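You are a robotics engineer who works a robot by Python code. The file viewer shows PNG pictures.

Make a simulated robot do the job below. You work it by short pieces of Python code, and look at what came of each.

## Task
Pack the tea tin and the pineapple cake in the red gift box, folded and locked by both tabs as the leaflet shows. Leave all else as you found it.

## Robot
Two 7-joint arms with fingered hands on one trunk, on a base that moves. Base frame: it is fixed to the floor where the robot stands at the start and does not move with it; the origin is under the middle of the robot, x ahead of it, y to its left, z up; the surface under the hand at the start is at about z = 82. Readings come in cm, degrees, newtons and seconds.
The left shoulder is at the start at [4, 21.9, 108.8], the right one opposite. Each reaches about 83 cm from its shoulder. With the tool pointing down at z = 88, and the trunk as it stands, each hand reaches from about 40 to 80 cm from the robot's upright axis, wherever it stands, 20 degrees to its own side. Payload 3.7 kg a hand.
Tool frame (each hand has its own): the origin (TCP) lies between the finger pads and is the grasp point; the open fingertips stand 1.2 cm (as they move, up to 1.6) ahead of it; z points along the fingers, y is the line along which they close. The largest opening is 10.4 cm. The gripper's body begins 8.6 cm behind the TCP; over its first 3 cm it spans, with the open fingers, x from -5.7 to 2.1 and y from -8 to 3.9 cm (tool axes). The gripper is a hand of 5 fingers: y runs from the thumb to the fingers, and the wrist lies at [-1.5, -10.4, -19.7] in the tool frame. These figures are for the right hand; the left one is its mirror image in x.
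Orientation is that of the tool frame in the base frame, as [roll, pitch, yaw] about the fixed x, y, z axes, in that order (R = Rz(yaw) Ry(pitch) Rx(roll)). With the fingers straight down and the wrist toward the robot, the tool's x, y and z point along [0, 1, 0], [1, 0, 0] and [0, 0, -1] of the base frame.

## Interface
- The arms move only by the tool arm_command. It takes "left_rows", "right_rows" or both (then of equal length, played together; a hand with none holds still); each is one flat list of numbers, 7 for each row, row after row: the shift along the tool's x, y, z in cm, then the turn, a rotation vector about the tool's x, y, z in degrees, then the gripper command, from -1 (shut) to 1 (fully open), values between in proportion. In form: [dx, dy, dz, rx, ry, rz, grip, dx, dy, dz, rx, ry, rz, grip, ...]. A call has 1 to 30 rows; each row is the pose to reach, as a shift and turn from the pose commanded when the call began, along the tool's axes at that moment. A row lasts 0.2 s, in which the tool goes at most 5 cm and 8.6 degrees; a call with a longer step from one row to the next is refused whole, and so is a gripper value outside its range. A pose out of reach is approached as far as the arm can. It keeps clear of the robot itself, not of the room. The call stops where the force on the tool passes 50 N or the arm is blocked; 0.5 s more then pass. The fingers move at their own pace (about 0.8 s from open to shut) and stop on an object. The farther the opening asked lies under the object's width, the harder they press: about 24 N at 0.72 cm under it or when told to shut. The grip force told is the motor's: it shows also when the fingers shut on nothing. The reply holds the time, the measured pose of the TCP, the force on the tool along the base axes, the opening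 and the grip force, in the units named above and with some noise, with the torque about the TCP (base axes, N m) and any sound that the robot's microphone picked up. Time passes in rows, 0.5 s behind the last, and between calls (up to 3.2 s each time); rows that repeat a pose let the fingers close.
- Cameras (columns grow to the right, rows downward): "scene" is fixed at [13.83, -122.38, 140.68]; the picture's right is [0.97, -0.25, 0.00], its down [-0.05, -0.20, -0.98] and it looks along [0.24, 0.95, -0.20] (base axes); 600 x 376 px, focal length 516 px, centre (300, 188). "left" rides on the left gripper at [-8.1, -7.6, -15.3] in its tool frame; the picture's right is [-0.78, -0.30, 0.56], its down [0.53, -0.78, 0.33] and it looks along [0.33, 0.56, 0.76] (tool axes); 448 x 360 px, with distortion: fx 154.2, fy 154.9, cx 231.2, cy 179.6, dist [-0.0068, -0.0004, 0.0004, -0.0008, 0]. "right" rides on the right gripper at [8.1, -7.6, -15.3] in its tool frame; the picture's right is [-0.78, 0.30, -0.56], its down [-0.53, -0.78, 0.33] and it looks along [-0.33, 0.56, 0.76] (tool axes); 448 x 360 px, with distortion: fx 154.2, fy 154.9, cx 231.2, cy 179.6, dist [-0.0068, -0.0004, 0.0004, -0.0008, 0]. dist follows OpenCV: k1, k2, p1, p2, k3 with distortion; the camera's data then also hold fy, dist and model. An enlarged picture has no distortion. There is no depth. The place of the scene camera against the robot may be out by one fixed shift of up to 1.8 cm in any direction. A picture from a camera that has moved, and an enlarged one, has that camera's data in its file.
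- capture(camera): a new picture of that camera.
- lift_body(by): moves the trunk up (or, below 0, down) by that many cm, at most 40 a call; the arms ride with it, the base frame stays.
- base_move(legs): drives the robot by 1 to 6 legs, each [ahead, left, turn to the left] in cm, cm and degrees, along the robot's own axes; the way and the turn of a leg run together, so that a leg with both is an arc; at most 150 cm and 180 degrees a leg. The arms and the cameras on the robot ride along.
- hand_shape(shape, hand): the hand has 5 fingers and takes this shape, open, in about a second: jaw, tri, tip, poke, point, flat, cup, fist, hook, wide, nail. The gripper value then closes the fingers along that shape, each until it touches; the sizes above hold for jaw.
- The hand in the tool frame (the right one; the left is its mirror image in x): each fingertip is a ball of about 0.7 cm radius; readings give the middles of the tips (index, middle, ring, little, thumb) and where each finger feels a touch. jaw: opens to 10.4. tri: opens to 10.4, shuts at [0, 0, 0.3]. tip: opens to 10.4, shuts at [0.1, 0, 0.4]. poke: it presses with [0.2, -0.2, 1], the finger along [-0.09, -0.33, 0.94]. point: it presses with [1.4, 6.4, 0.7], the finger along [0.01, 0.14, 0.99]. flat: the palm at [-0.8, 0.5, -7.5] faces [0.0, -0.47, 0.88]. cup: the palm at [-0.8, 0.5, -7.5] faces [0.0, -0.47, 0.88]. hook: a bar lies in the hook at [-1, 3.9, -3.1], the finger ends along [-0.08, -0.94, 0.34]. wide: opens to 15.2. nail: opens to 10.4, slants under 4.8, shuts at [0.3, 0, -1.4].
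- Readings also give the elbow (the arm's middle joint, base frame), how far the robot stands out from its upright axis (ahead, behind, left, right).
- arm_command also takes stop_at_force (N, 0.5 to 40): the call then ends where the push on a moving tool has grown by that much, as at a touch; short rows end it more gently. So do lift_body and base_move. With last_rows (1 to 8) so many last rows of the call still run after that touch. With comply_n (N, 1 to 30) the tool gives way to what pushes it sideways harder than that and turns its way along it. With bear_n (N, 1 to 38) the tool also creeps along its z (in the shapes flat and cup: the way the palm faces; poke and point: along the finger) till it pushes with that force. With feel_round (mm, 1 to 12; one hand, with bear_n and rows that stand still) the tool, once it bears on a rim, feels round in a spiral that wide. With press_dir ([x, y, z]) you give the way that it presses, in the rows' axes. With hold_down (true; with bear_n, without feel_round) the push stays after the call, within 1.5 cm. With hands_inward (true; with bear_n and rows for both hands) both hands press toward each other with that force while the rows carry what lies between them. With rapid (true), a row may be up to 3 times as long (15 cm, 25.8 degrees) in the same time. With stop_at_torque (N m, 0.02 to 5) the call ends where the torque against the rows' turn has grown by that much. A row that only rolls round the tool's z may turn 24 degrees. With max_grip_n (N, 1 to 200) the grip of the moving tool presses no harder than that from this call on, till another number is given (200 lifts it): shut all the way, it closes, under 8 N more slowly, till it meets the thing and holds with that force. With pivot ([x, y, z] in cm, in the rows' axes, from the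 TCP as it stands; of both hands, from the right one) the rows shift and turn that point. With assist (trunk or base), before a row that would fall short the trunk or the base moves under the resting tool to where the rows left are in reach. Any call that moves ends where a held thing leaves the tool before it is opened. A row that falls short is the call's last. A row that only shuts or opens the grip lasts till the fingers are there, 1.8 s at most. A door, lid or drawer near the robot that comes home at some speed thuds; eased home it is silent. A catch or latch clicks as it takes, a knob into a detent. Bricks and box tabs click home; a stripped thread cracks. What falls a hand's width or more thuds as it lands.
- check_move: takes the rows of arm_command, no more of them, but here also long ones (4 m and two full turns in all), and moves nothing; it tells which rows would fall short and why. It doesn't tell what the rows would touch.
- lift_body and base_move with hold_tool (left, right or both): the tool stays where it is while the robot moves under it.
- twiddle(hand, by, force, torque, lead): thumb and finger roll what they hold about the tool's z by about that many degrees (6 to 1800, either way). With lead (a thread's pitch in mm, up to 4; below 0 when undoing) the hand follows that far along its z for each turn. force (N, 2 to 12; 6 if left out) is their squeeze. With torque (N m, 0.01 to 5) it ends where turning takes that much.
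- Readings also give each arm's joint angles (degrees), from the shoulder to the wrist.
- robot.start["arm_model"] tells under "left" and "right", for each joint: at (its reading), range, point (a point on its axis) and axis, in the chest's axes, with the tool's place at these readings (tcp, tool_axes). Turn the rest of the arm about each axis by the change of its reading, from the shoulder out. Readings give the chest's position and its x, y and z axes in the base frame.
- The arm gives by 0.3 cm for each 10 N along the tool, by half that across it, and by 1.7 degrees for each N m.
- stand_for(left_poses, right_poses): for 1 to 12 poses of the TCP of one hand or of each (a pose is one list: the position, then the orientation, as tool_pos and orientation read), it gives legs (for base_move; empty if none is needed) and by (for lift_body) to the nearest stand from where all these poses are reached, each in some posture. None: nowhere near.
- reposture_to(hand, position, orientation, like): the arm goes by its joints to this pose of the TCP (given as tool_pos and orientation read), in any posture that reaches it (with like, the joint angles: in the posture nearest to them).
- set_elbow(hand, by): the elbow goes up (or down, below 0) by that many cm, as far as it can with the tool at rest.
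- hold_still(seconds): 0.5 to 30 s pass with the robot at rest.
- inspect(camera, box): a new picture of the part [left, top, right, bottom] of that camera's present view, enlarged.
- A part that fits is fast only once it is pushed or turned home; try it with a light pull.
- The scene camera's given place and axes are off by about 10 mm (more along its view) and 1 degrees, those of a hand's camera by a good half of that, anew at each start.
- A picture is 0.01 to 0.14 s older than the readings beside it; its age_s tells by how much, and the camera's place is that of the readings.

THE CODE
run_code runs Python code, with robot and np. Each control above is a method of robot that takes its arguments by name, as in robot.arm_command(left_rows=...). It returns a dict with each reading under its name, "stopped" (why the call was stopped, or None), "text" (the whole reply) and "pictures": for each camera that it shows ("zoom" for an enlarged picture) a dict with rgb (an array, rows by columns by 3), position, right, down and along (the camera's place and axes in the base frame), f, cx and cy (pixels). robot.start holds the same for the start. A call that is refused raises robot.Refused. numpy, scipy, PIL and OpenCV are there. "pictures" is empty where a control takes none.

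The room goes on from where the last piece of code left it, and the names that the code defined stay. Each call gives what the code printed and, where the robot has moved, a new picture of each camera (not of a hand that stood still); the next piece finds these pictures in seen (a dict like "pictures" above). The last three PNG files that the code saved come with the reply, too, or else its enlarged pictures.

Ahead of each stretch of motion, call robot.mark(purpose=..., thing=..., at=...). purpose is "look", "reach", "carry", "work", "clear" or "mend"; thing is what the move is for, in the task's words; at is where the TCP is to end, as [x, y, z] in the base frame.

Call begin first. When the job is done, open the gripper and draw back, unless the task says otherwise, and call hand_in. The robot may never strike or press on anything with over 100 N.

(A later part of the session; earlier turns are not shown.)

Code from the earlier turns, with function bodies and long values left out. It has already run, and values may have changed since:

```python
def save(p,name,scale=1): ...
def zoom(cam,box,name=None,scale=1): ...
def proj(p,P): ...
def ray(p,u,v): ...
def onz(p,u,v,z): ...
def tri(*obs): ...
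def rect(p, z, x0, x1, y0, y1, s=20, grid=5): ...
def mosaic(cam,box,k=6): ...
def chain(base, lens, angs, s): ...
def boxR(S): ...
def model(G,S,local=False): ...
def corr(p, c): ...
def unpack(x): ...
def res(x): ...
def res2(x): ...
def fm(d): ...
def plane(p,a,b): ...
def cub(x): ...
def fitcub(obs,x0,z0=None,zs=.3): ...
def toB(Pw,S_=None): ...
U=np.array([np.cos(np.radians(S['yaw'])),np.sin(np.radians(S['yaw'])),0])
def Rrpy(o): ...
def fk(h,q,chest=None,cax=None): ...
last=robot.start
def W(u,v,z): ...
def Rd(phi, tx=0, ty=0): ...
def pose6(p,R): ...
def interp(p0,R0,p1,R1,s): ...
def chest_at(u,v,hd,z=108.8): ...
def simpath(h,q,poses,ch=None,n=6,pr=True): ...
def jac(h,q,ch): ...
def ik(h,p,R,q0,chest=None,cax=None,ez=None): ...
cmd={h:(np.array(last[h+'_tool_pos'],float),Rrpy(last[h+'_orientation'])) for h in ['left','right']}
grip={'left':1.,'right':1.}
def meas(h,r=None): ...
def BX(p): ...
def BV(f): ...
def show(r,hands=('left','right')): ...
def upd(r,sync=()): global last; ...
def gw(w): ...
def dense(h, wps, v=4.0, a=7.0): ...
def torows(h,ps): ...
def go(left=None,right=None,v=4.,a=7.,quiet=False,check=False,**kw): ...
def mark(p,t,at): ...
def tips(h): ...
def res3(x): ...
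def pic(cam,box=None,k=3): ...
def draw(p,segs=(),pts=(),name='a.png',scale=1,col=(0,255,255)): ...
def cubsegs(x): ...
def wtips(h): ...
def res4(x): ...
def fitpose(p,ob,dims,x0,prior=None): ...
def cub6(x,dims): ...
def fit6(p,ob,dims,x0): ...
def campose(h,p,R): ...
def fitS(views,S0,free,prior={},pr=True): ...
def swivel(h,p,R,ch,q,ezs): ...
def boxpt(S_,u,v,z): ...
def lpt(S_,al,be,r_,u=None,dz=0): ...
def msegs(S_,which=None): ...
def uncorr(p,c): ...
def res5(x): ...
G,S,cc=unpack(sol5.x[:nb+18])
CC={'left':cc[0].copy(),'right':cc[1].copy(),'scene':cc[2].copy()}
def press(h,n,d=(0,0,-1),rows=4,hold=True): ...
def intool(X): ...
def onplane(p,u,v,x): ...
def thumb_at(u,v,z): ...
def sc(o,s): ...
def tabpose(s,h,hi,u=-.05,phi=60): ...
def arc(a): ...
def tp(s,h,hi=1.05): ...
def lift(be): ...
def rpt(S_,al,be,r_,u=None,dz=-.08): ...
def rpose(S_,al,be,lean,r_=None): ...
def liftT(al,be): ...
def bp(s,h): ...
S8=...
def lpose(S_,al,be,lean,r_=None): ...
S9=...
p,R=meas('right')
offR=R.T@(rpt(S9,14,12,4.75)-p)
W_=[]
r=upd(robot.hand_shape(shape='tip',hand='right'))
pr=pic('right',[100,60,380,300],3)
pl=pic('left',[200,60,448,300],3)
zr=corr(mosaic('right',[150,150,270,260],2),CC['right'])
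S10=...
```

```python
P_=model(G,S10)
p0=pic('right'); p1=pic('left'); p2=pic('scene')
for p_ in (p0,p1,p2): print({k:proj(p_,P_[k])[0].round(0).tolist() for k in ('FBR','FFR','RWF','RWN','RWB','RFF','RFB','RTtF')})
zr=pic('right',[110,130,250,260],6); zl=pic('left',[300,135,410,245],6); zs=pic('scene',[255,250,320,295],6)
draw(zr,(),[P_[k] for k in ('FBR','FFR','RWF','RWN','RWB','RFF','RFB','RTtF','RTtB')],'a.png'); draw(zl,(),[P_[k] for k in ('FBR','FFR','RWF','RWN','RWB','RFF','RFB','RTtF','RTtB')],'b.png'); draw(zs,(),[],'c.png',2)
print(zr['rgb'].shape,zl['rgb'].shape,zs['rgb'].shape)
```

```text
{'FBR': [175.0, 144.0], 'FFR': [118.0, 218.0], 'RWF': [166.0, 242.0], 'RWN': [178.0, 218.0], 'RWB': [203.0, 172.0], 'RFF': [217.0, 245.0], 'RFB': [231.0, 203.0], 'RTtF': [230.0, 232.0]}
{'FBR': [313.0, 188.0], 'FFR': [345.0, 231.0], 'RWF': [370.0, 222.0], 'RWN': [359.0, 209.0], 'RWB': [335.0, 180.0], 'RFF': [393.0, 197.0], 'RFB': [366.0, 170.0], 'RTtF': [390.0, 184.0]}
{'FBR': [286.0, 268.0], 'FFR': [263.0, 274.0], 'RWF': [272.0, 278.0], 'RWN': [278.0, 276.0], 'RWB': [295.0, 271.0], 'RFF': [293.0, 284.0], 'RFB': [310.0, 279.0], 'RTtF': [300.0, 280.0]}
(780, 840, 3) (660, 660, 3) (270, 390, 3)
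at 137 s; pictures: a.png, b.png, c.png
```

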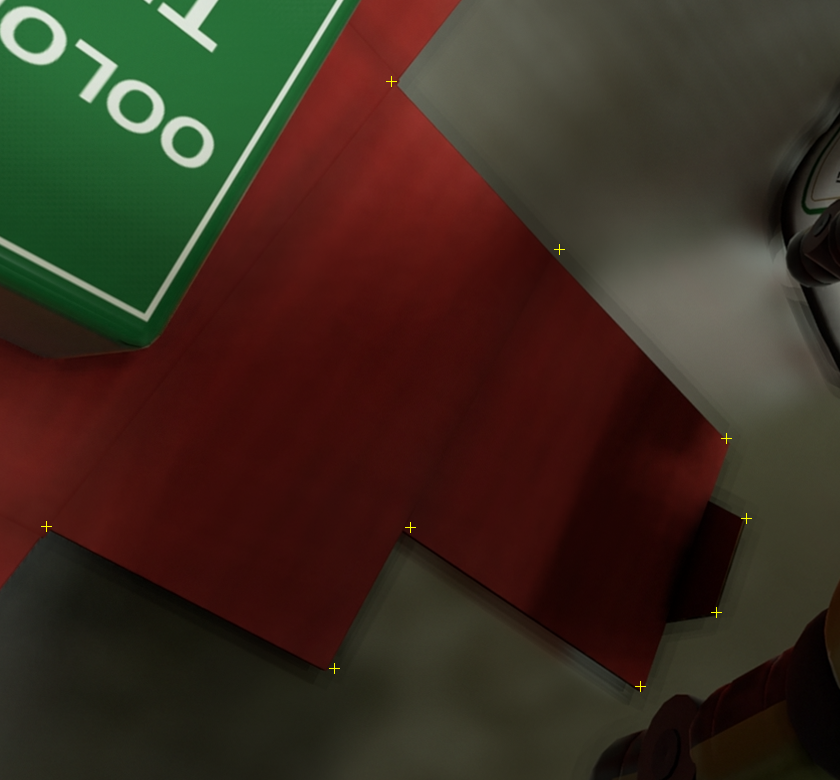

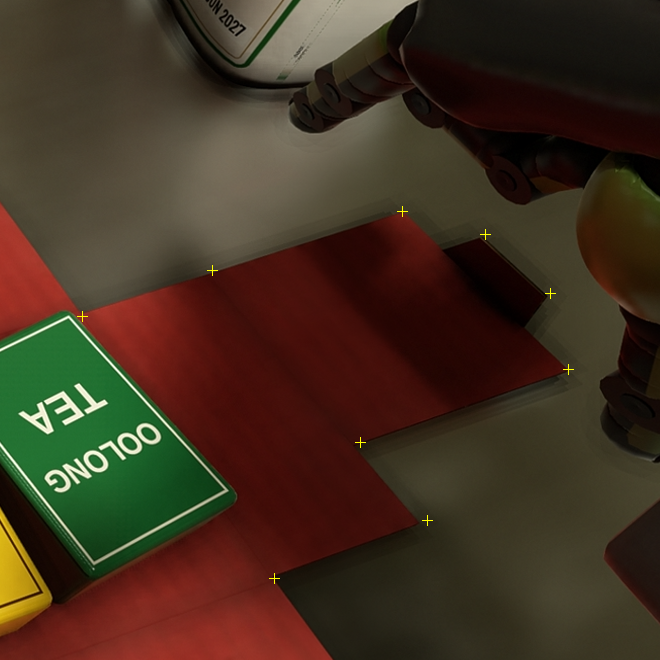

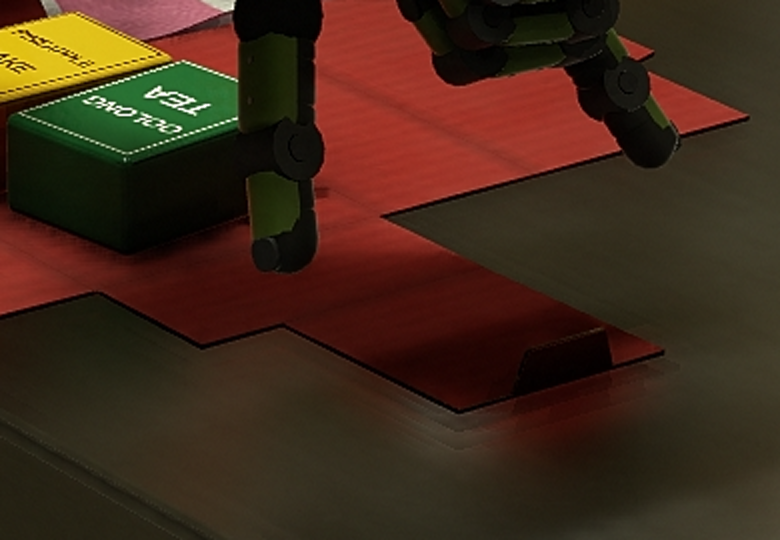

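```python
oR={'FBR':(397,84),'FFR':(47,529),'RWF':(327,669),'RWN':(403,530),'RFF':(637,688),'RFB':(727,443),'RTtB':(744,519),'RTtF':(714,614),'RTbF':(665,623),'RTbB':(709,501)}
oL={'FBR':(79,315),'FFR':(272,579),'RWF':(418,524),'RWN':(357,443),'RFF':(566,372),'RFB':(400,211),'RTtB':(483,237),'RTtF':(548,296),'RTbF':(524,327),'RTbB':(444,251)}
oS=sc({'FBR':(382,214),'FFR':(99,290),'RWF':(202,344),'RWN':(283,323),'RFF':(458,409),'RFB':(665,350),'RTtF':(526,350),'RTtB':(604,329),'LidR':(750,116)},2)
S10=fitS([(zr,oR,2),(zl,oL,2)],S10,['x','y','yaw','rw','rf','rt'])
S10=fitS([(zr,oR,2),(zl,oL,2)],S10,['x','y','z','yaw','rw','rf','rt'])
P_=model(G,S10)
for k in oS: print(k,(proj(zs,P_[k])[0]-oS[k]).round(1))
for r_ in (0.8,3,5.15,7): print(BX(rpt(S10,S10['rw'],S10['rf'],r_)).round(2))
print(robot.start['arm_model']['right'])
```

```text
x=40.63 y=36.28 yaw=22.79 rw=1.65 rf=-0.92 rt=76.94 | centre [-0.35  4.96 82.24] turn -0.7 rms 1.1 max 2.6
x=40.64 y=36.28 z=82.20 yaw=22.78 rw=1.98 rf=-1.20 rt=76.87 | centre [-0.34  4.95 82.2 ] turn -0.7 rms 1.1 max 2.4
FBR [-2.5  3.4]
FFR [-1.1  2.4]
RWF [-1.   0.7]
RWN [-1.4  0.3]
RFF [-0.4  2.6]
RFB [-0.6  2.2]
RTtF [1.8 2.7]
RTtB [1.1 2.3]
LidR [-0.5  3.3]
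[ 0.73 -8.22 82.29]
[  0.71 -10.42  82.32]
[  0.68 -12.57  82.34]
[  0.66 -14.42  82.37]
{'at': [108.4, 9.8, -89.15, 108.06, -108.18, 93.33, -82.37], 'range': [[-66.0, 170.0], [-23.0, 147.0], [-147.0, 147.0], [2.0, 144.0], [-164.0, 164.0], [-115.0, 115.0], [-172.0, 172.0]], 'point': [[3.93, -15.31, 0.03], [3.93, -22.17, 0.01], [12.82, -23.79, 2.97], [33.89, -25.62, 10.02], [34.45, -16.06, 10.38], [31.64, 3.65, 9.79], [34.96, 3.66, 5.4]], 'axis': [[0.0, -1.0, -0.0023], [0.3162, 0.0022, -0.9487], [0.9349, -0.1709, 0.3112], [-0.3186, -0.0168, 0.9477], [-0.1408, 0.9896, -0.0298], [-0.7911, -0.1305, -0.5976], [0.6024, 0.003, -0.7982]], 'slides': [False, False, False, False, False, False, False], 'tcp': [42.1, 5.22, -9.92], 'tool_axes': [[0.0001, 1.0, 0.0037], [1.0, -0.0001, 0.0007], [0.0007, 0.0037, -1.0]]}
at 137 s; pictures: none, as the robot has not moved
```

```python
print(last['left_fingertips'])
RL=Rd(-0.7,0,-36)
pL=W(-8.5,11.2,83.55)
WL=[(W(-2.5,16.6,91.6),Rd(-0.7,0,-34),gw(6.5),1),(W(-7.5,16.0,89.5),RL,gw(1.5),1),(W(-8.5,12.6,85.5),RL,gw(0.6),1),(pL,RL,gw(0.6),1)]
rR=2.6; offR=np.array([0,-0.1,0.06])
pp,RR=rpose(S10,0,0,0); print(BX(pp))
WR=[(pp+[0,0,1.6],RR,gw(7.0),1),(pp+[0,0,0.35],RR,gw(6.8),1)]
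go(left=WL,right=WR,check=True)
path=[rpose(S10,al,be,-(al+be)) for al,be in [(3,2),(7,4),(12,6),(17,8),(22,10),(27,12),(33,13)]]
go(left=WL,right=WR+[(a,b,None,1) for a,b in path],check=True)
for t in last['left_fingertips']: print(BX(pL+RL@np.array(t)).round(1))
a,b=path[-1]
print('rcam',BX(a+b@[8.1,-7.6,-15.3]).round(1),'rwrist',BX(a+b@[-1.5,-10.4,-19.7]).round(1),'lcam',BX(pL+RL@[-8.1,-7.6,-15.3]).round(1),'lwrist',BX(pL+RL@[1.5,-10.4,-19.7]).round(1))
P_=model(G,S10); print({k:BX(P_[k]).round(1).tolist() for k in ('LWF','LWN','LFF','FWL','FFL')})
```

```text
[[0.07, 4.87, 0.38], [0.91, -0.38, -4.75], [2.51, -0.71, -5.61], [3.61, -0.87, -6.13], [0.02, -4.98, 0.33]]
[  0.81108858 -10.02547188  82.17164923]
6 rows every row is in reach
left fingertips at the last pose, as now bent (base frame): [[35.0, 40.5, 82.9], [28.7, 41.9, 86.5], [27.7, 43.5, 86.3], [27.1, 44.6, 86.2], [25.8, 36.8, 83.0]]
right fingertips at the last pose, as now bent (base frame): [[53.0, 25.2, 82.3], [47.6, 21.9, 87.2], [48.0, 20.3, 88.0], [48.3, 19.3, 88.7], [42.3, 20.8, 82.3]]
12 rows every row is in reach
left fingertips at the last pose, as now bent (base frame): [[35.0, 40.5, 82.9], [28.7, 41.9, 86.5], [27.7, 43.5, 86.3], [27.1, 44.6, 86.2], [25.8, 36.8, 83.0]]
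right fingertips at the last pose, as now bent (base frame): [[52.4, 26.5, 86.5], [45.6, 26.7, 90.5], [45.5, 26.1, 92.2], [45.5, 25.8, 93.5], [41.8, 22.1, 86.4]]
[-3.6 11.  83.2]
[-8.8 14.7 86.9]
[-9.1 16.5 86.6]
[-9.3 17.7 86.4]
[-13.5  11.1  83.3]
rcam [-6.6  8.2 91.4] rwrist [ -9.4   4.8 101.4] lcam [-16.1  13.7 100.7] lwrist [-18.7  24.1  98.6]
{'LWF': [-4.7, 15.9, 85.3], 'LWN': [-2.2, 15.9, 85.4], 'LFF': [-2.3, 12.2, 94.2], 'FWL': [-9.8, 12.7, 82.2], 'FFL': [-4.7, 12.6, 82.2]}
at 137 s; pictures: scene
```

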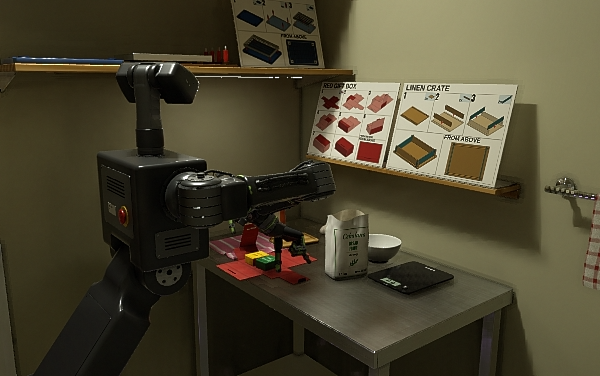

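```python
pL=W(-8.75,11.2,83.5); WL[-1]=(pL,RL,gw(0.4),1); WL[-2]=(W(-8.75,12.6,85.5),RL,gw(0.4),1)
mark('mend','right flap of the red gift box',pp)
r=upd(robot.hand_shape(shape='nail',hand='right')); grip['right']=1; cmd['right']=meas('right')
r=go(left=WL,right=WR,v=3.5)
mark('work','red gift box, held down',pL)
r=press('left',5)
print(tips('left').round(2)); print(tips('right').round(2))
pr=pic('right',[100,60,380,300],3); pl=pic('left',[150,60,448,300],3)
draw(pr,msegs(S10),name='a.png'); draw(pl,msegs(S10),name='b.png')
```

```text
t 139.6 stopped None
left tcp [-9.1  11.41 83.4 ] err [-0.35  0.21 -0.1 ] 0.3 F [0.7 0.4 4.9] w 1.75 g 0.1 elbow [-47.  29.  91.] q [-19  32  12 128  59 -65  22]
right tcp [ 0.61 -9.88 83.05] err [-0.2   0.14  0.53] 0.8 F [-0.9 -0.1 11.7] w 7.01 g 3.8 elbow [ -9. -39. 113.] q [  86   15 -111  107 -139   77  -73]
  > left_touch: [[0.58, 1.62, 1.18], -, -, -, [0.51, -2.27, 1.2]]
  > right_touch: [[0.23, 3.77, 1.0], -, -, -, [0.13, -4.6, 1.08]]
  > left joints allow a turn about the tool's z of: [200.0, -130.0]
  > right joints allow a turn about the tool's z of: [290.0, -70.0]
t 140.9 stopped None
left tcp [-9.21 11.3  83.25] err [0. 0. 0.] 0.0 F [-1.1  0.6  3.9] w 0.76 g 3.7 elbow [-47.  29.  91.] q [-19  32  12 128  59 -65  22]
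  > left_mean force: [-1.13, -0.17, 3.0]
  > left_still pressing with: 5
  > left_touch: [-, -, -, -, [0.31, -1.06, 1.05]]
  > right_mean force: [-0.48, -0.8, 12.43]
  > right_touch: [[0.32, 3.84, 1.01], -, -, -, [0.28, -4.62, 1.11]]
  > left joints allow a turn about the tool's z of: [200.0, -130.0]
[[ -8.95  11.07  83.15]
 [ -9.51  15.23  87.2 ]
 [ -9.63  16.98  86.81]
 [ -9.68  18.22  86.62]
 [-10.3   11.03  83.19]]
[[ 4.170e+00 -9.930e+00  8.282e+01]
 [ 2.800e-01 -1.080e+01  8.853e+01]
 [ 2.000e-02 -1.240e+01  8.926e+01]
 [-8.000e-02 -1.346e+01  8.971e+01]
 [-3.490e+00 -9.940e+00  8.277e+01]]
at 141 s; pictures: scene, right, left, a.png, b.png
```

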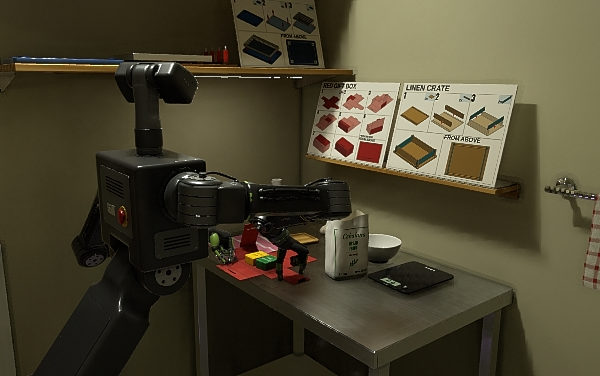

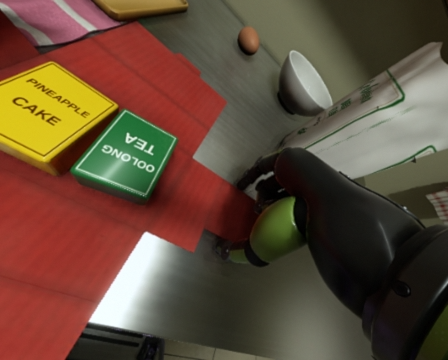

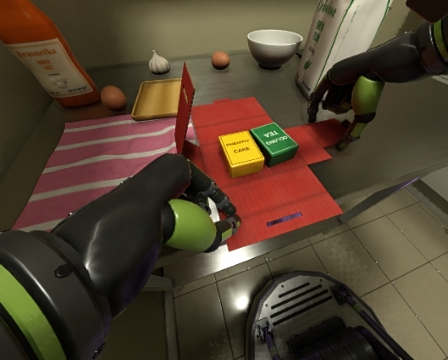

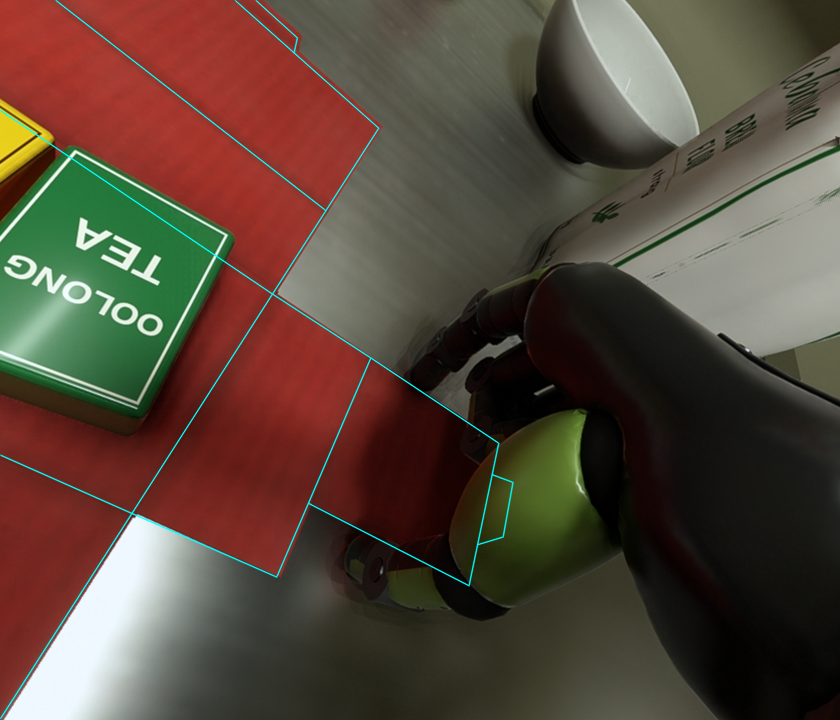

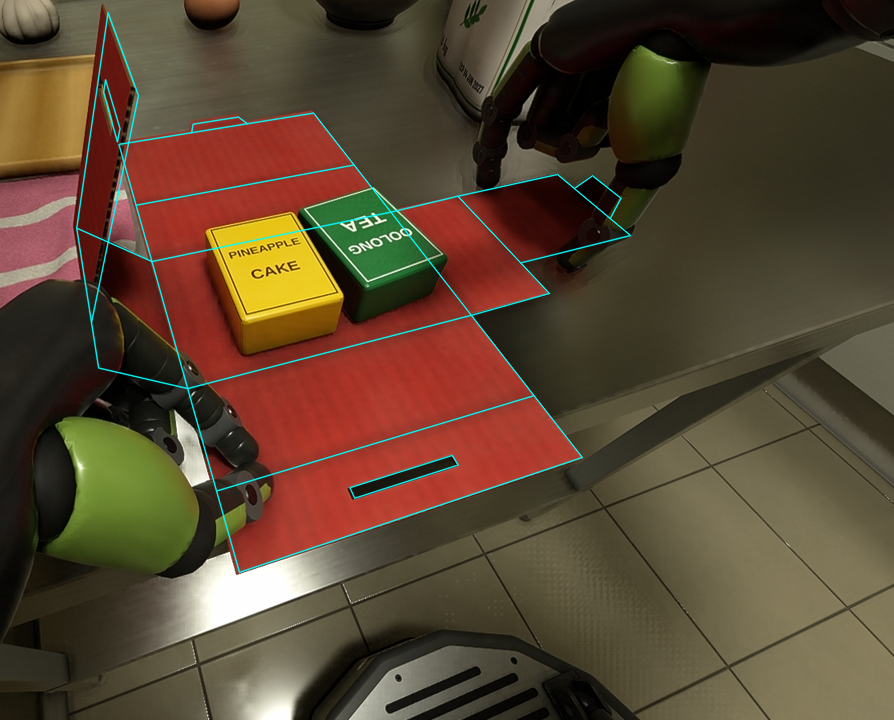

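```python
pp,RR=rpose(S10,0,0,0); pp=pp+BV([0.08,0,0]) if False else pp
p1=np.array([pp[0],pp[1],83.25])+0.08*np.array(U)[:3] if len(U)==3 else None
mark('mend','right flap of the red gift box',p1)
r=go(right=[(p1,RR,gw(7.3),2)])
print(tips('right').round(2))
r=press('right',3.5,rows=3,hold=False)
print(tips('right').round(2))
```

```text
t 141.8 stopped None
right tcp [  0.84 -10.06  83.11] err [-0.05 -0.03 -0.14] 0.1 F [-0.1 -0.3 -0.8] w 7.67 g 0.0 elbow [ -9. -39. 113.] q [  86   15 -111  108 -139   77  -73]
  > left_still pressing with: 5
  > left_touch: [-, -, -, -, [0.3, -1.13, 0.95]]
  > right joints allow a turn about the tool's z of: [290.0, -60.0]
[[  5.28 -10.14  82.69]
 [  0.44 -10.89  87.8 ]
 [  0.22 -12.51  88.77]
 [  0.11 -13.75  89.41]
 [ -3.73  -9.99  82.77]]
t 142.9 stopped None
right tcp [ 0.9  -9.9  83.19] err [0. 0. 0.] 0.0 F [-1.1 -0.5  6.7] w 7.15 g 1.8 elbow [ -9. -39. 113.] q [  86   15 -111  107 -139   77  -73]
  > left_mean force: [-2.03, 0.36, 4.99]
  > left_still pressing with: 5
  > left_touch: [-, -, -, -, [0.27, -1.26, 1.02]]
  > right_mean force: [-0.2, -0.02, 3.53]
  > right_touch: [[0.25, 4.32, 1.06], -, -, -, [0.37, -4.8, 1.11]]
  > right joints allow a turn about the tool's z of: [290.0, -70.0]
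[[ 4.800e+00 -9.950e+00  8.279e+01]
 [ 5.200e-01 -1.080e+01  8.820e+01]
 [ 1.700e-01 -1.235e+01  8.902e+01]
 [ 4.000e-02 -1.361e+01  8.970e+01]
 [-3.370e+00 -9.850e+00  8.288e+01]]
at 143 s; pictures: scene
```

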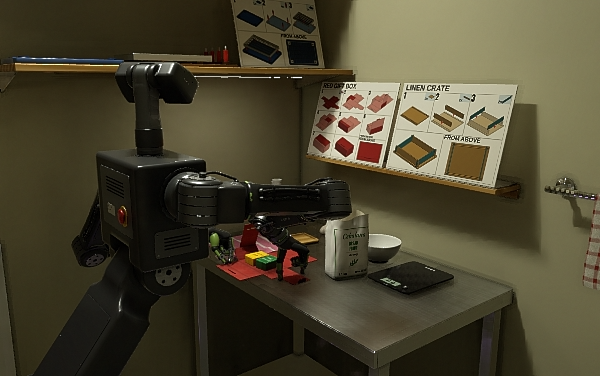

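```python
rR=2.6
c=BX(rpt(S10,0,0,rR)); print(c)
Rr=Rd(-.7,-1.4,0); tN=W(c[0]-.07,c[1],82.45)
mark('reach','right flap of the red gift box',tN)
go(right=[(tN+[0,0,.8],Rr,gw(5.9),2),(tN+[0,0,.5],Rr,None,1),(tN+[0,0,.2],Rr,None,1)]); print(last['right_fingertips'],tips('right').round(2))
mark('work','right flap of the red gift box',tN)
r=press('right',4,rows=5,hold=False); print(tips('right').round(2))
p0,R0=cmd['right']
r=go(right=[(p0-[0,0,.18],R0,gw(5.3)),(p0-[0,0,.25],R0,-1),(p0-[0,0,.25],R0,-1,2)],max_grip_n=6); print(last['right_fingertips'],tips('right').round(2))
q=pic('right',[170,150,310,290],6); draw(q,msegs(S10),wtips('right'),'b.png',1)
p=pic('left',[280,70,400,170],6); save(p,'c.png',1.2)
```

```text
[  0.71109608 -10.02424763  82.11164923]
t 143.8 stopped stopped in row 3 (right hand): the held thing left the tool; the commanded pose is now the measured one
right tcp [  0.77 -10.12  83.15] err [0. 0. 0.] 0.0 F [0.3 0.1 2. ] w 6.96 g 3.8 elbow [ -9. -39. 113.] q [  86   15 -112  108 -139   78  -73]
  > left_still pressing with: 5
  > left_touch: [-, -, -, -, [0.28, -1.2, 1.06]]
  > right_touch: [-, -, -, -, [0.44, -4.34, 1.12]]
  > right joints allow a turn about the tool's z of: [290.0, -60.0]
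  > stopped in row 3 (right hand): the held thing left the tool; the commanded pose is now the measured one
[[0.0, 3.45, 0.12], [-0.94, -0.4, -5.48], [-2.47, -0.6, -6.25], [-3.66, -0.8, -6.67], [-0.04, -3.78, 0.29]] [[  4.22 -10.16  83.05]
 [  0.33 -11.04  88.63]
 [  0.11 -12.57  89.4 ]
 [ -0.11 -13.75  89.82]
 [ -3.01 -10.11  82.84]]
t 145.2 stopped None
right tcp [  0.56 -10.1   83.09] err [0. 0. 0.] 0.0 F [-0.3  0.3  3.7] w 6.96 g 4.1 elbow [ -9. -39. 113.] q [  86   15 -112  108 -139   78  -73]
  > left_mean force: [-1.1, -0.29, 5.02]
  > left_still pressing with: 5
  > left_touch: [-, -, -, -, [0.28, -1.14, 0.96]]
  > right_mean force: [0.41, -0.21, 3.05]
  > right_touch: [-, -, -, -, [0.47, -4.27, 1.13]]
  > right joints allow a turn about the tool's z of: [290.0, -70.0]
[[  4.01 -10.14  82.99]
 [  0.12 -11.03  88.57]
 [ -0.1  -12.55  89.34]
 [ -0.31 -13.74  89.76]
 [ -3.22 -10.1   82.78]]
t 151.1 stopped None
right tcp [  0.65 -10.    83.23] err [0.09 0.1  0.39] 0.4 F [-0.9 -1.5 10.2] w 6.95 g 6.4 elbow [ -9. -39. 114.] q [  86   15 -112  108 -139   77  -73]
  > left_mean force: [-0.73, 0.15, 4.06]
  > left_still pressing with: 5
  > left_touch: [-, -, -, -, [0.2, -1.06, 0.99]]
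  > right_mean force: [-0.6, -1.01, 9.43]
  > right_touch: [-, -, -, -, [0.27, -4.2, 1.02]]
  > right joints allow a turn about the tool's z of: [290.0, -70.0]
[[-0.07, 3.16, -0.01], [-0.91, -0.29, -5.74], [-2.63, -0.43, -6.44], [-3.71, -0.42, -6.95], [-0.11, -3.71, 0.3]] [[  3.81 -10.09  83.24]
 [  0.35 -10.92  88.97]
 [  0.2  -12.64  89.67]
 [  0.2  -13.72  90.17]
 [ -3.06 -10.08  82.93]]
at 157 s; pictures: scene, b.png, c.png
```

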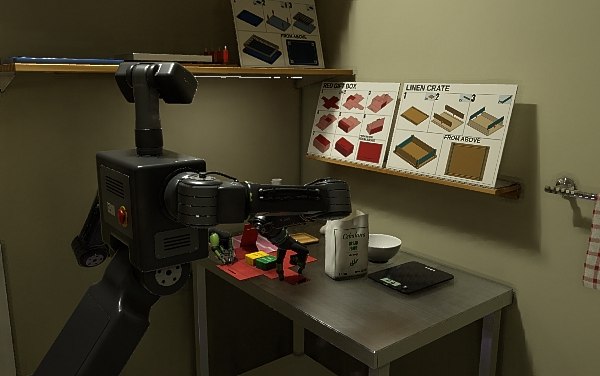

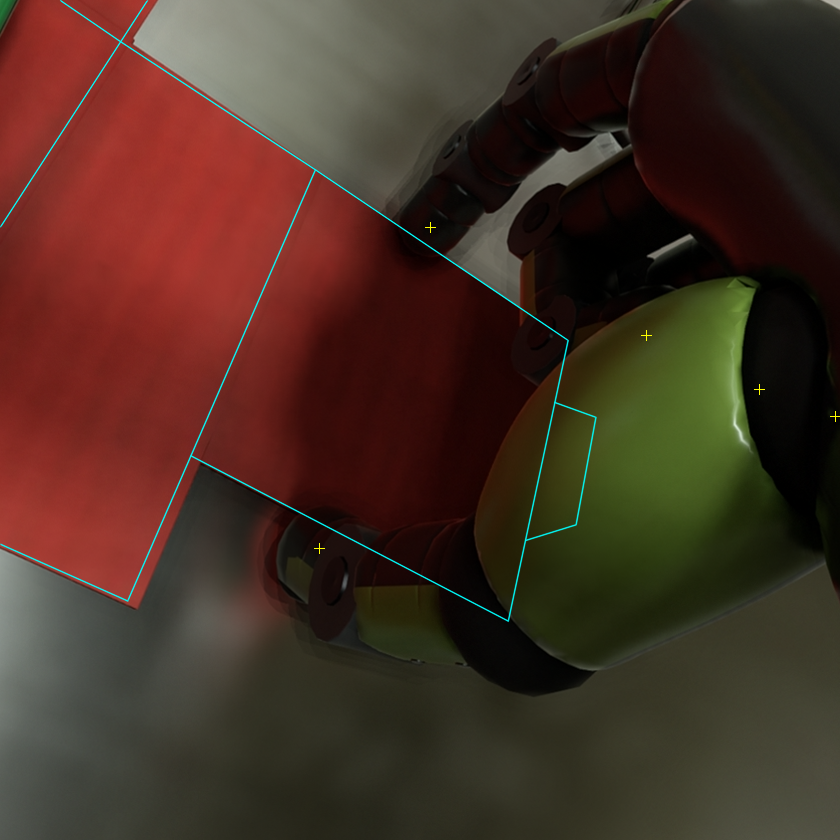

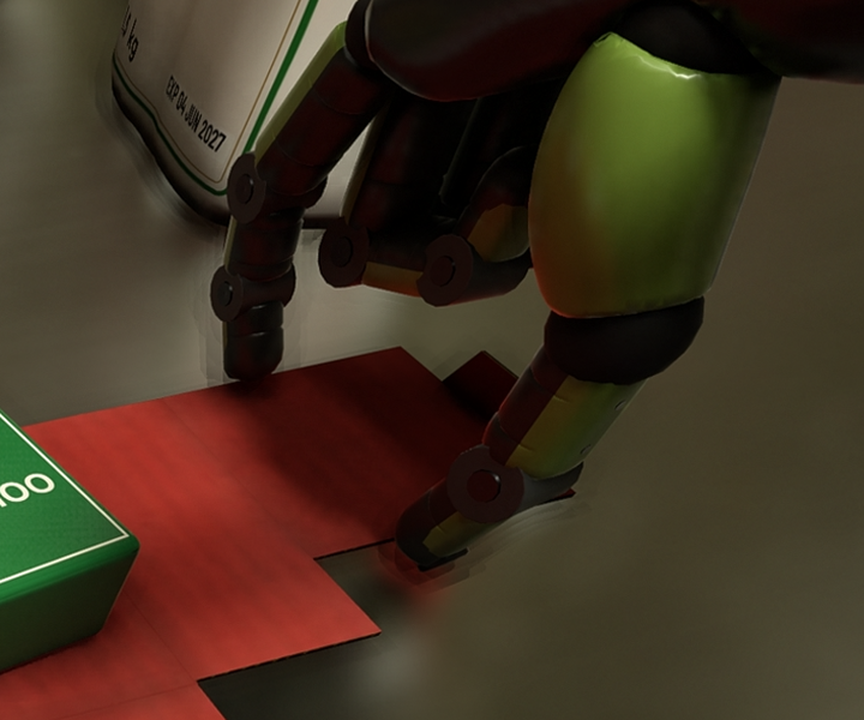

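```python
cmd['right']=meas('right')
mark('mend','right flap of the red gift box',tN)
go(right=[(tN+[0,0,1.5],Rr,gw(6.6),1),(tN+[0,0,1.5],Rr,gw(6.6),1),(tN+[0,0,1.3],Rr,gw(5.85),1),(tN+[0,0,1.1],Rr,None,2)],max_grip_n=20); print(last['right_fingertips'],tips('right').round(2))
```

```text
t 159.2 stopped None
right tcp [  0.59 -10.07  83.18] err [-0.05 -0.05 -0.37] 0.3 F [-1.8  0.1  2.1] w 6.81 g 19.3 elbow [ -9. -39. 113.] q [  86   15 -112  108 -141   79  -71]
  > left_still pressing with: 5
  > left_touch: [-, -, -, -, [0.25, -1.15, 0.91]]
  > right_touch: [-, -, -, -, [0.47, -2.09, 1.0]]
  > right joints allow a turn about the tool's z of: [310.0, -70.0]
[[0.19, 1.75, -0.38], [-0.91, -0.31, -5.7], [-2.53, -0.5, -6.45], [-3.66, -0.65, -6.88], [0.12, -1.95, 0.02]] [[  2.33  -9.91  83.61]
 [  0.11 -10.97  88.87]
 [ -0.13 -12.59  89.61]
 [ -0.31 -13.72  90.04]
 [ -1.35  -9.92  83.11]]
at 159 s; pictures: scene
```

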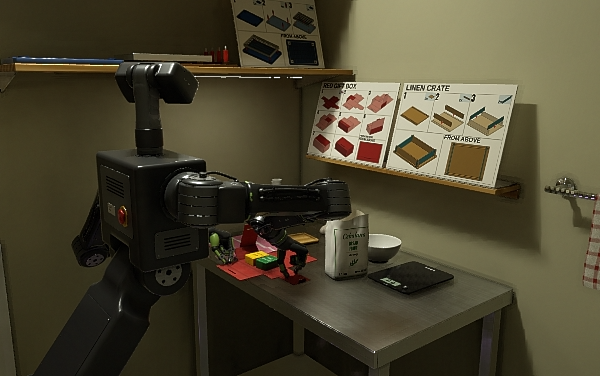

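```python
cmd['right']=meas('right')
go(right=[(tN+[0,0,1.9],Rr,gw(8.0),2),(tN+[0,0,1.9],Rr,gw(8.0),1),(tN+[0,0,1.6],Rr,gw(5.85),1),(tN+[0,0,1.2],Rr,None,2)],max_grip_n=6); print(last['right_fingertips'],tips('right').round(2))
q=pic('right',[170,150,310,290],6); draw(q,msegs(S10),wtips('right'),'b.png',1)
p=pic('left',[280,70,400,170],6); draw(p,msegs(S10),wtips('right'),'c.png',1.2)
```

```text
t 163.1 stopped None
right tcp [  0.72 -10.01  83.45] err [ 0.08  0.02 -0.2 ] 0.3 F [-0.3 -0.1  0. ] w 6.0 g 0.0 elbow [ -9. -39. 113.] q [  86   15 -112  109 -141   79  -72]
  > left_still pressing with: 5
  > left_touch: [-, -, -, -, [0.39, -1.19, 1.0]]
  > right joints allow a turn about the tool's z of: [310.0, -70.0]
[[0.12, 3.24, -0.49], [-0.87, -0.42, -5.01], [-2.54, -0.69, -5.81], [-3.62, -0.86, -6.33], [0.03, -3.26, -0.63]] [[  3.95  -9.92  84.03]
 [  0.15 -10.86  88.45]
 [ -0.16 -12.53  89.24]
 [ -0.35 -13.61  89.76]
 [ -2.56  -9.94  83.99]]
at 163 s; pictures: scene, right, b.png, c.png
```

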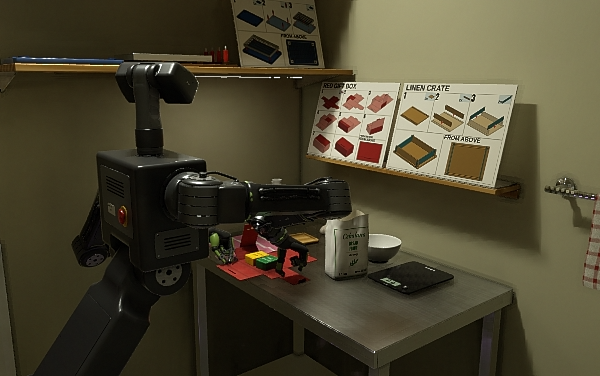

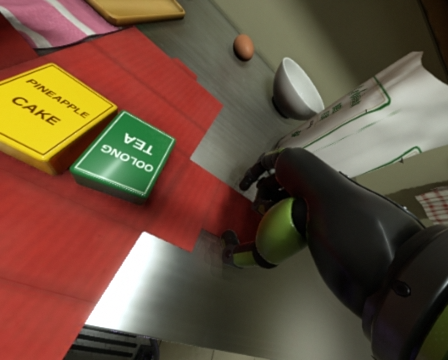

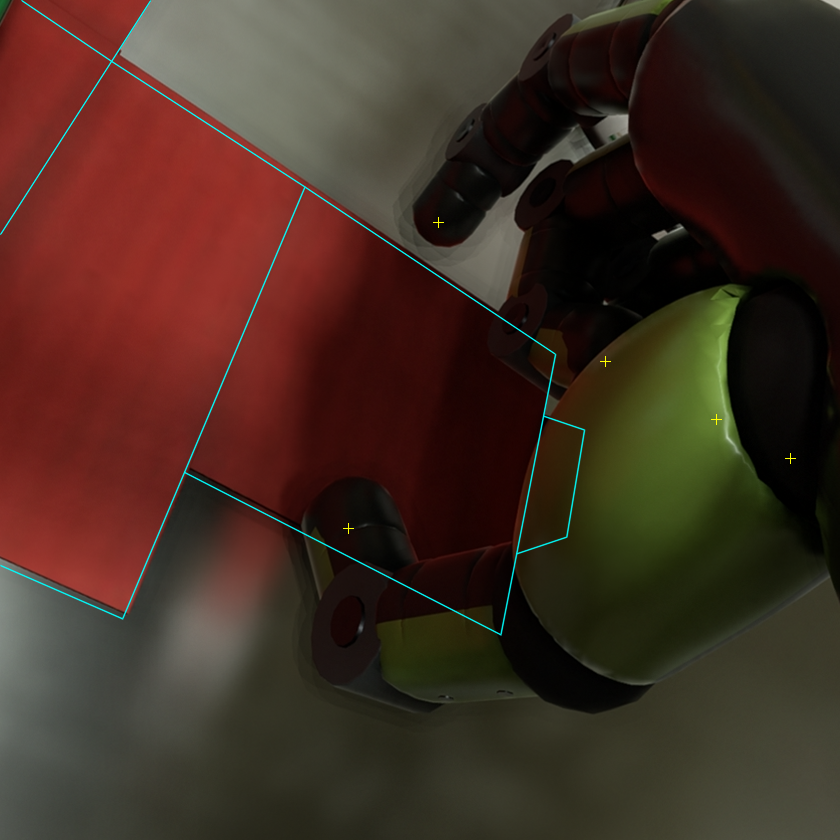

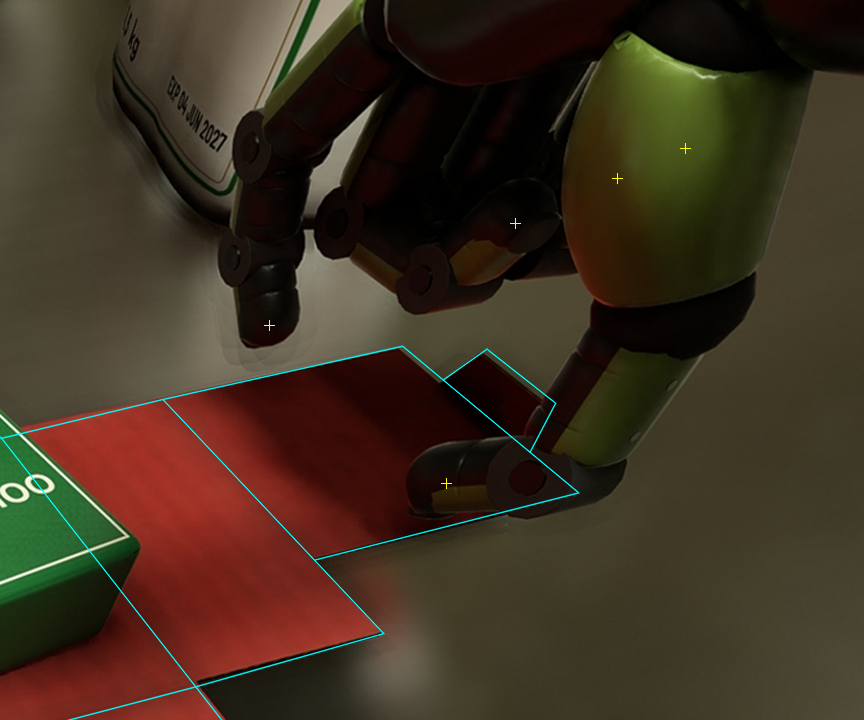

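```python
cmd['right']=meas('right')
go(right=[(tN+[0,0,.85],Rr,gw(6.4),1),(tN+[0,0,.8],Rr,None,2)]); print(last['right_fingertips'],tips('right').round(2))
q=pic('right',[170,150,310,290],6); draw(q,msegs(S10),wtips('right'),'b.png',1)
p=pic('left',[300,80,380,160],6); draw(p,msegs(S10),wtips('right'),'c.png',1.8)
```

```text
t 163.9 stopped None
right tcp [  0.73 -10.11  83.32] err [ 0.09 -0.09  0.07] 0.1 F [-1.9  0.3  0.7] w 6.34 g 0.0 elbow [ -9. -39. 113.] q [  86   15 -112  109 -141   78  -72]
  > left_still pressing with: 5
  > left_touch: [-, -, -, -, [0.32, -1.19, 0.97]]
  > right joints allow a turn about the tool's z of: [310.0, -70.0]
[[-0.01, 3.87, -0.22], [-0.96, -0.37, -4.66], [-2.47, -0.69, -5.57], [-3.58, -0.84, -6.2], [-0.03, -3.91, -0.28]] [[  4.59 -10.17  83.63]
 [  0.23 -11.07  87.97]
 [ -0.13 -12.58  88.87]
 [ -0.31 -13.69  89.49]
 [ -3.19 -10.09  83.5 ]]
at 164 s; pictures: scene, right, b.png, c.png
```

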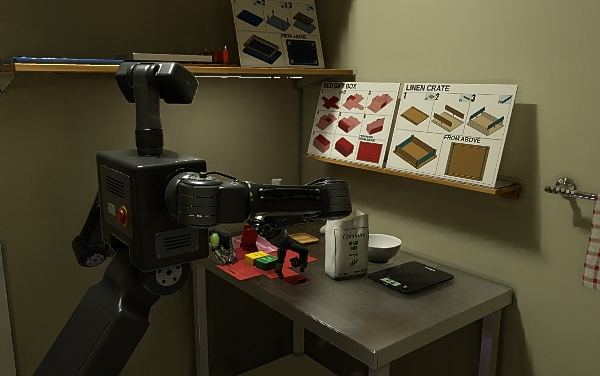

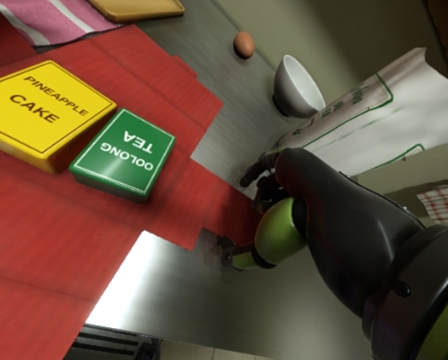

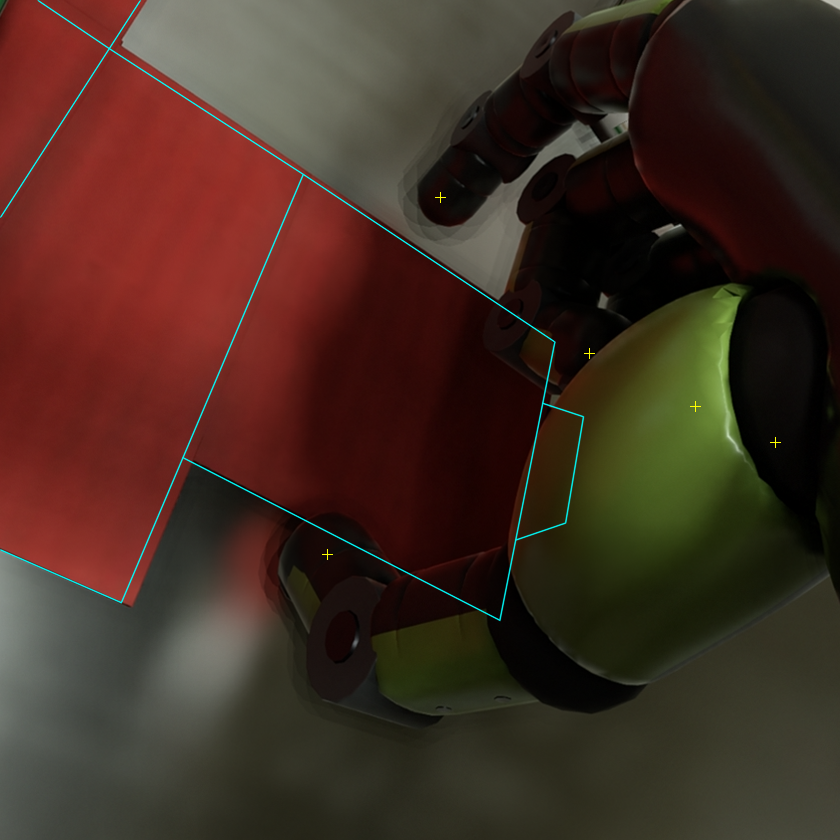

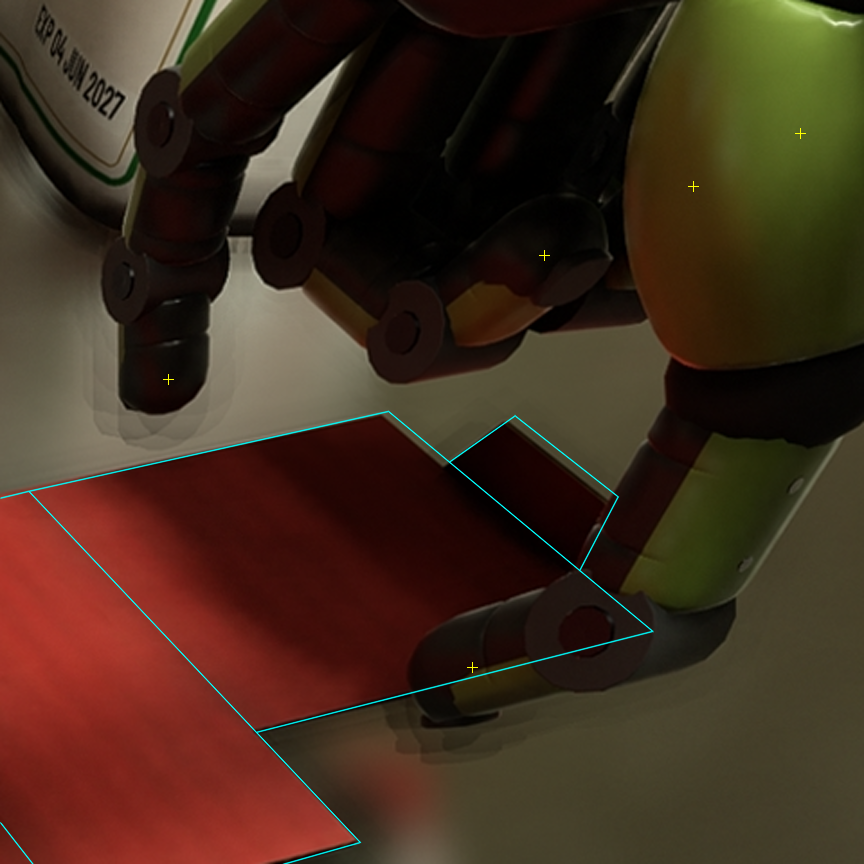

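```python
go(right=[(tN+[0,0,.8],Rr,gw(6.08),2),(tN+[0,0,.45],Rr,None,2)]); print(last['right_fingertips'],tips('right').round(2))
T=tips('right'); gap=T[0][0]-T[4][0]; print('gap',gap)
if 7.0<gap<7.8:
    mark('work','right flap of the red gift box',tN)
    r=press('right',4,rows=5,hold=False); print(tips('right').round(2))
    p0,R0=cmd['right']
    r=go(right=[(p0-[0,0,.18],R0,gw(5.3)),(p0-[0,0,.25],R0,-1),(p0-[0,0,.25],R0,-1,2)],max_grip_n=6); print(last['right_fingertips'],tips('right').round(2))
q=pic('right',[170,150,310,290],6); draw(q,msegs(S10),wtips('right'),'b.png',1)
p=pic('left',[300,80,380,160],6); draw(p,(),wtips('right'),'c.png',1.8)
```

```text
t 165.2 stopped None
right tcp [  0.67 -10.01  82.84] err [ 0.02  0.02 -0.06] 0.2 F [-0.   0.2  0.2] w 6.41 g 6.2 elbow [ -9. -39. 113.] q [  86   15 -112  108 -141   78  -72]
  > left_still pressing with: 5
  > left_touch: [-, -, -, -, [0.34, -1.27, 0.98]]
  > right joints allow a turn about the tool's z of: [290.0, -70.0]
[[-0.03, 3.13, -0.23], [-0.92, -0.42, -5.48], [-2.52, -0.61, -6.25], [-3.68, -0.71, -6.86], [0.0, -3.15, -0.29]] [[  3.79 -10.08  83.15]
 [  0.09 -10.91  88.31]
 [ -0.15 -12.5   89.08]
 [ -0.28 -13.66  89.69]
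 [ -2.49  -9.96  83.05]]
gap 6.278227416788676
at 165 s; pictures: scene, right, b.png, c.png
```

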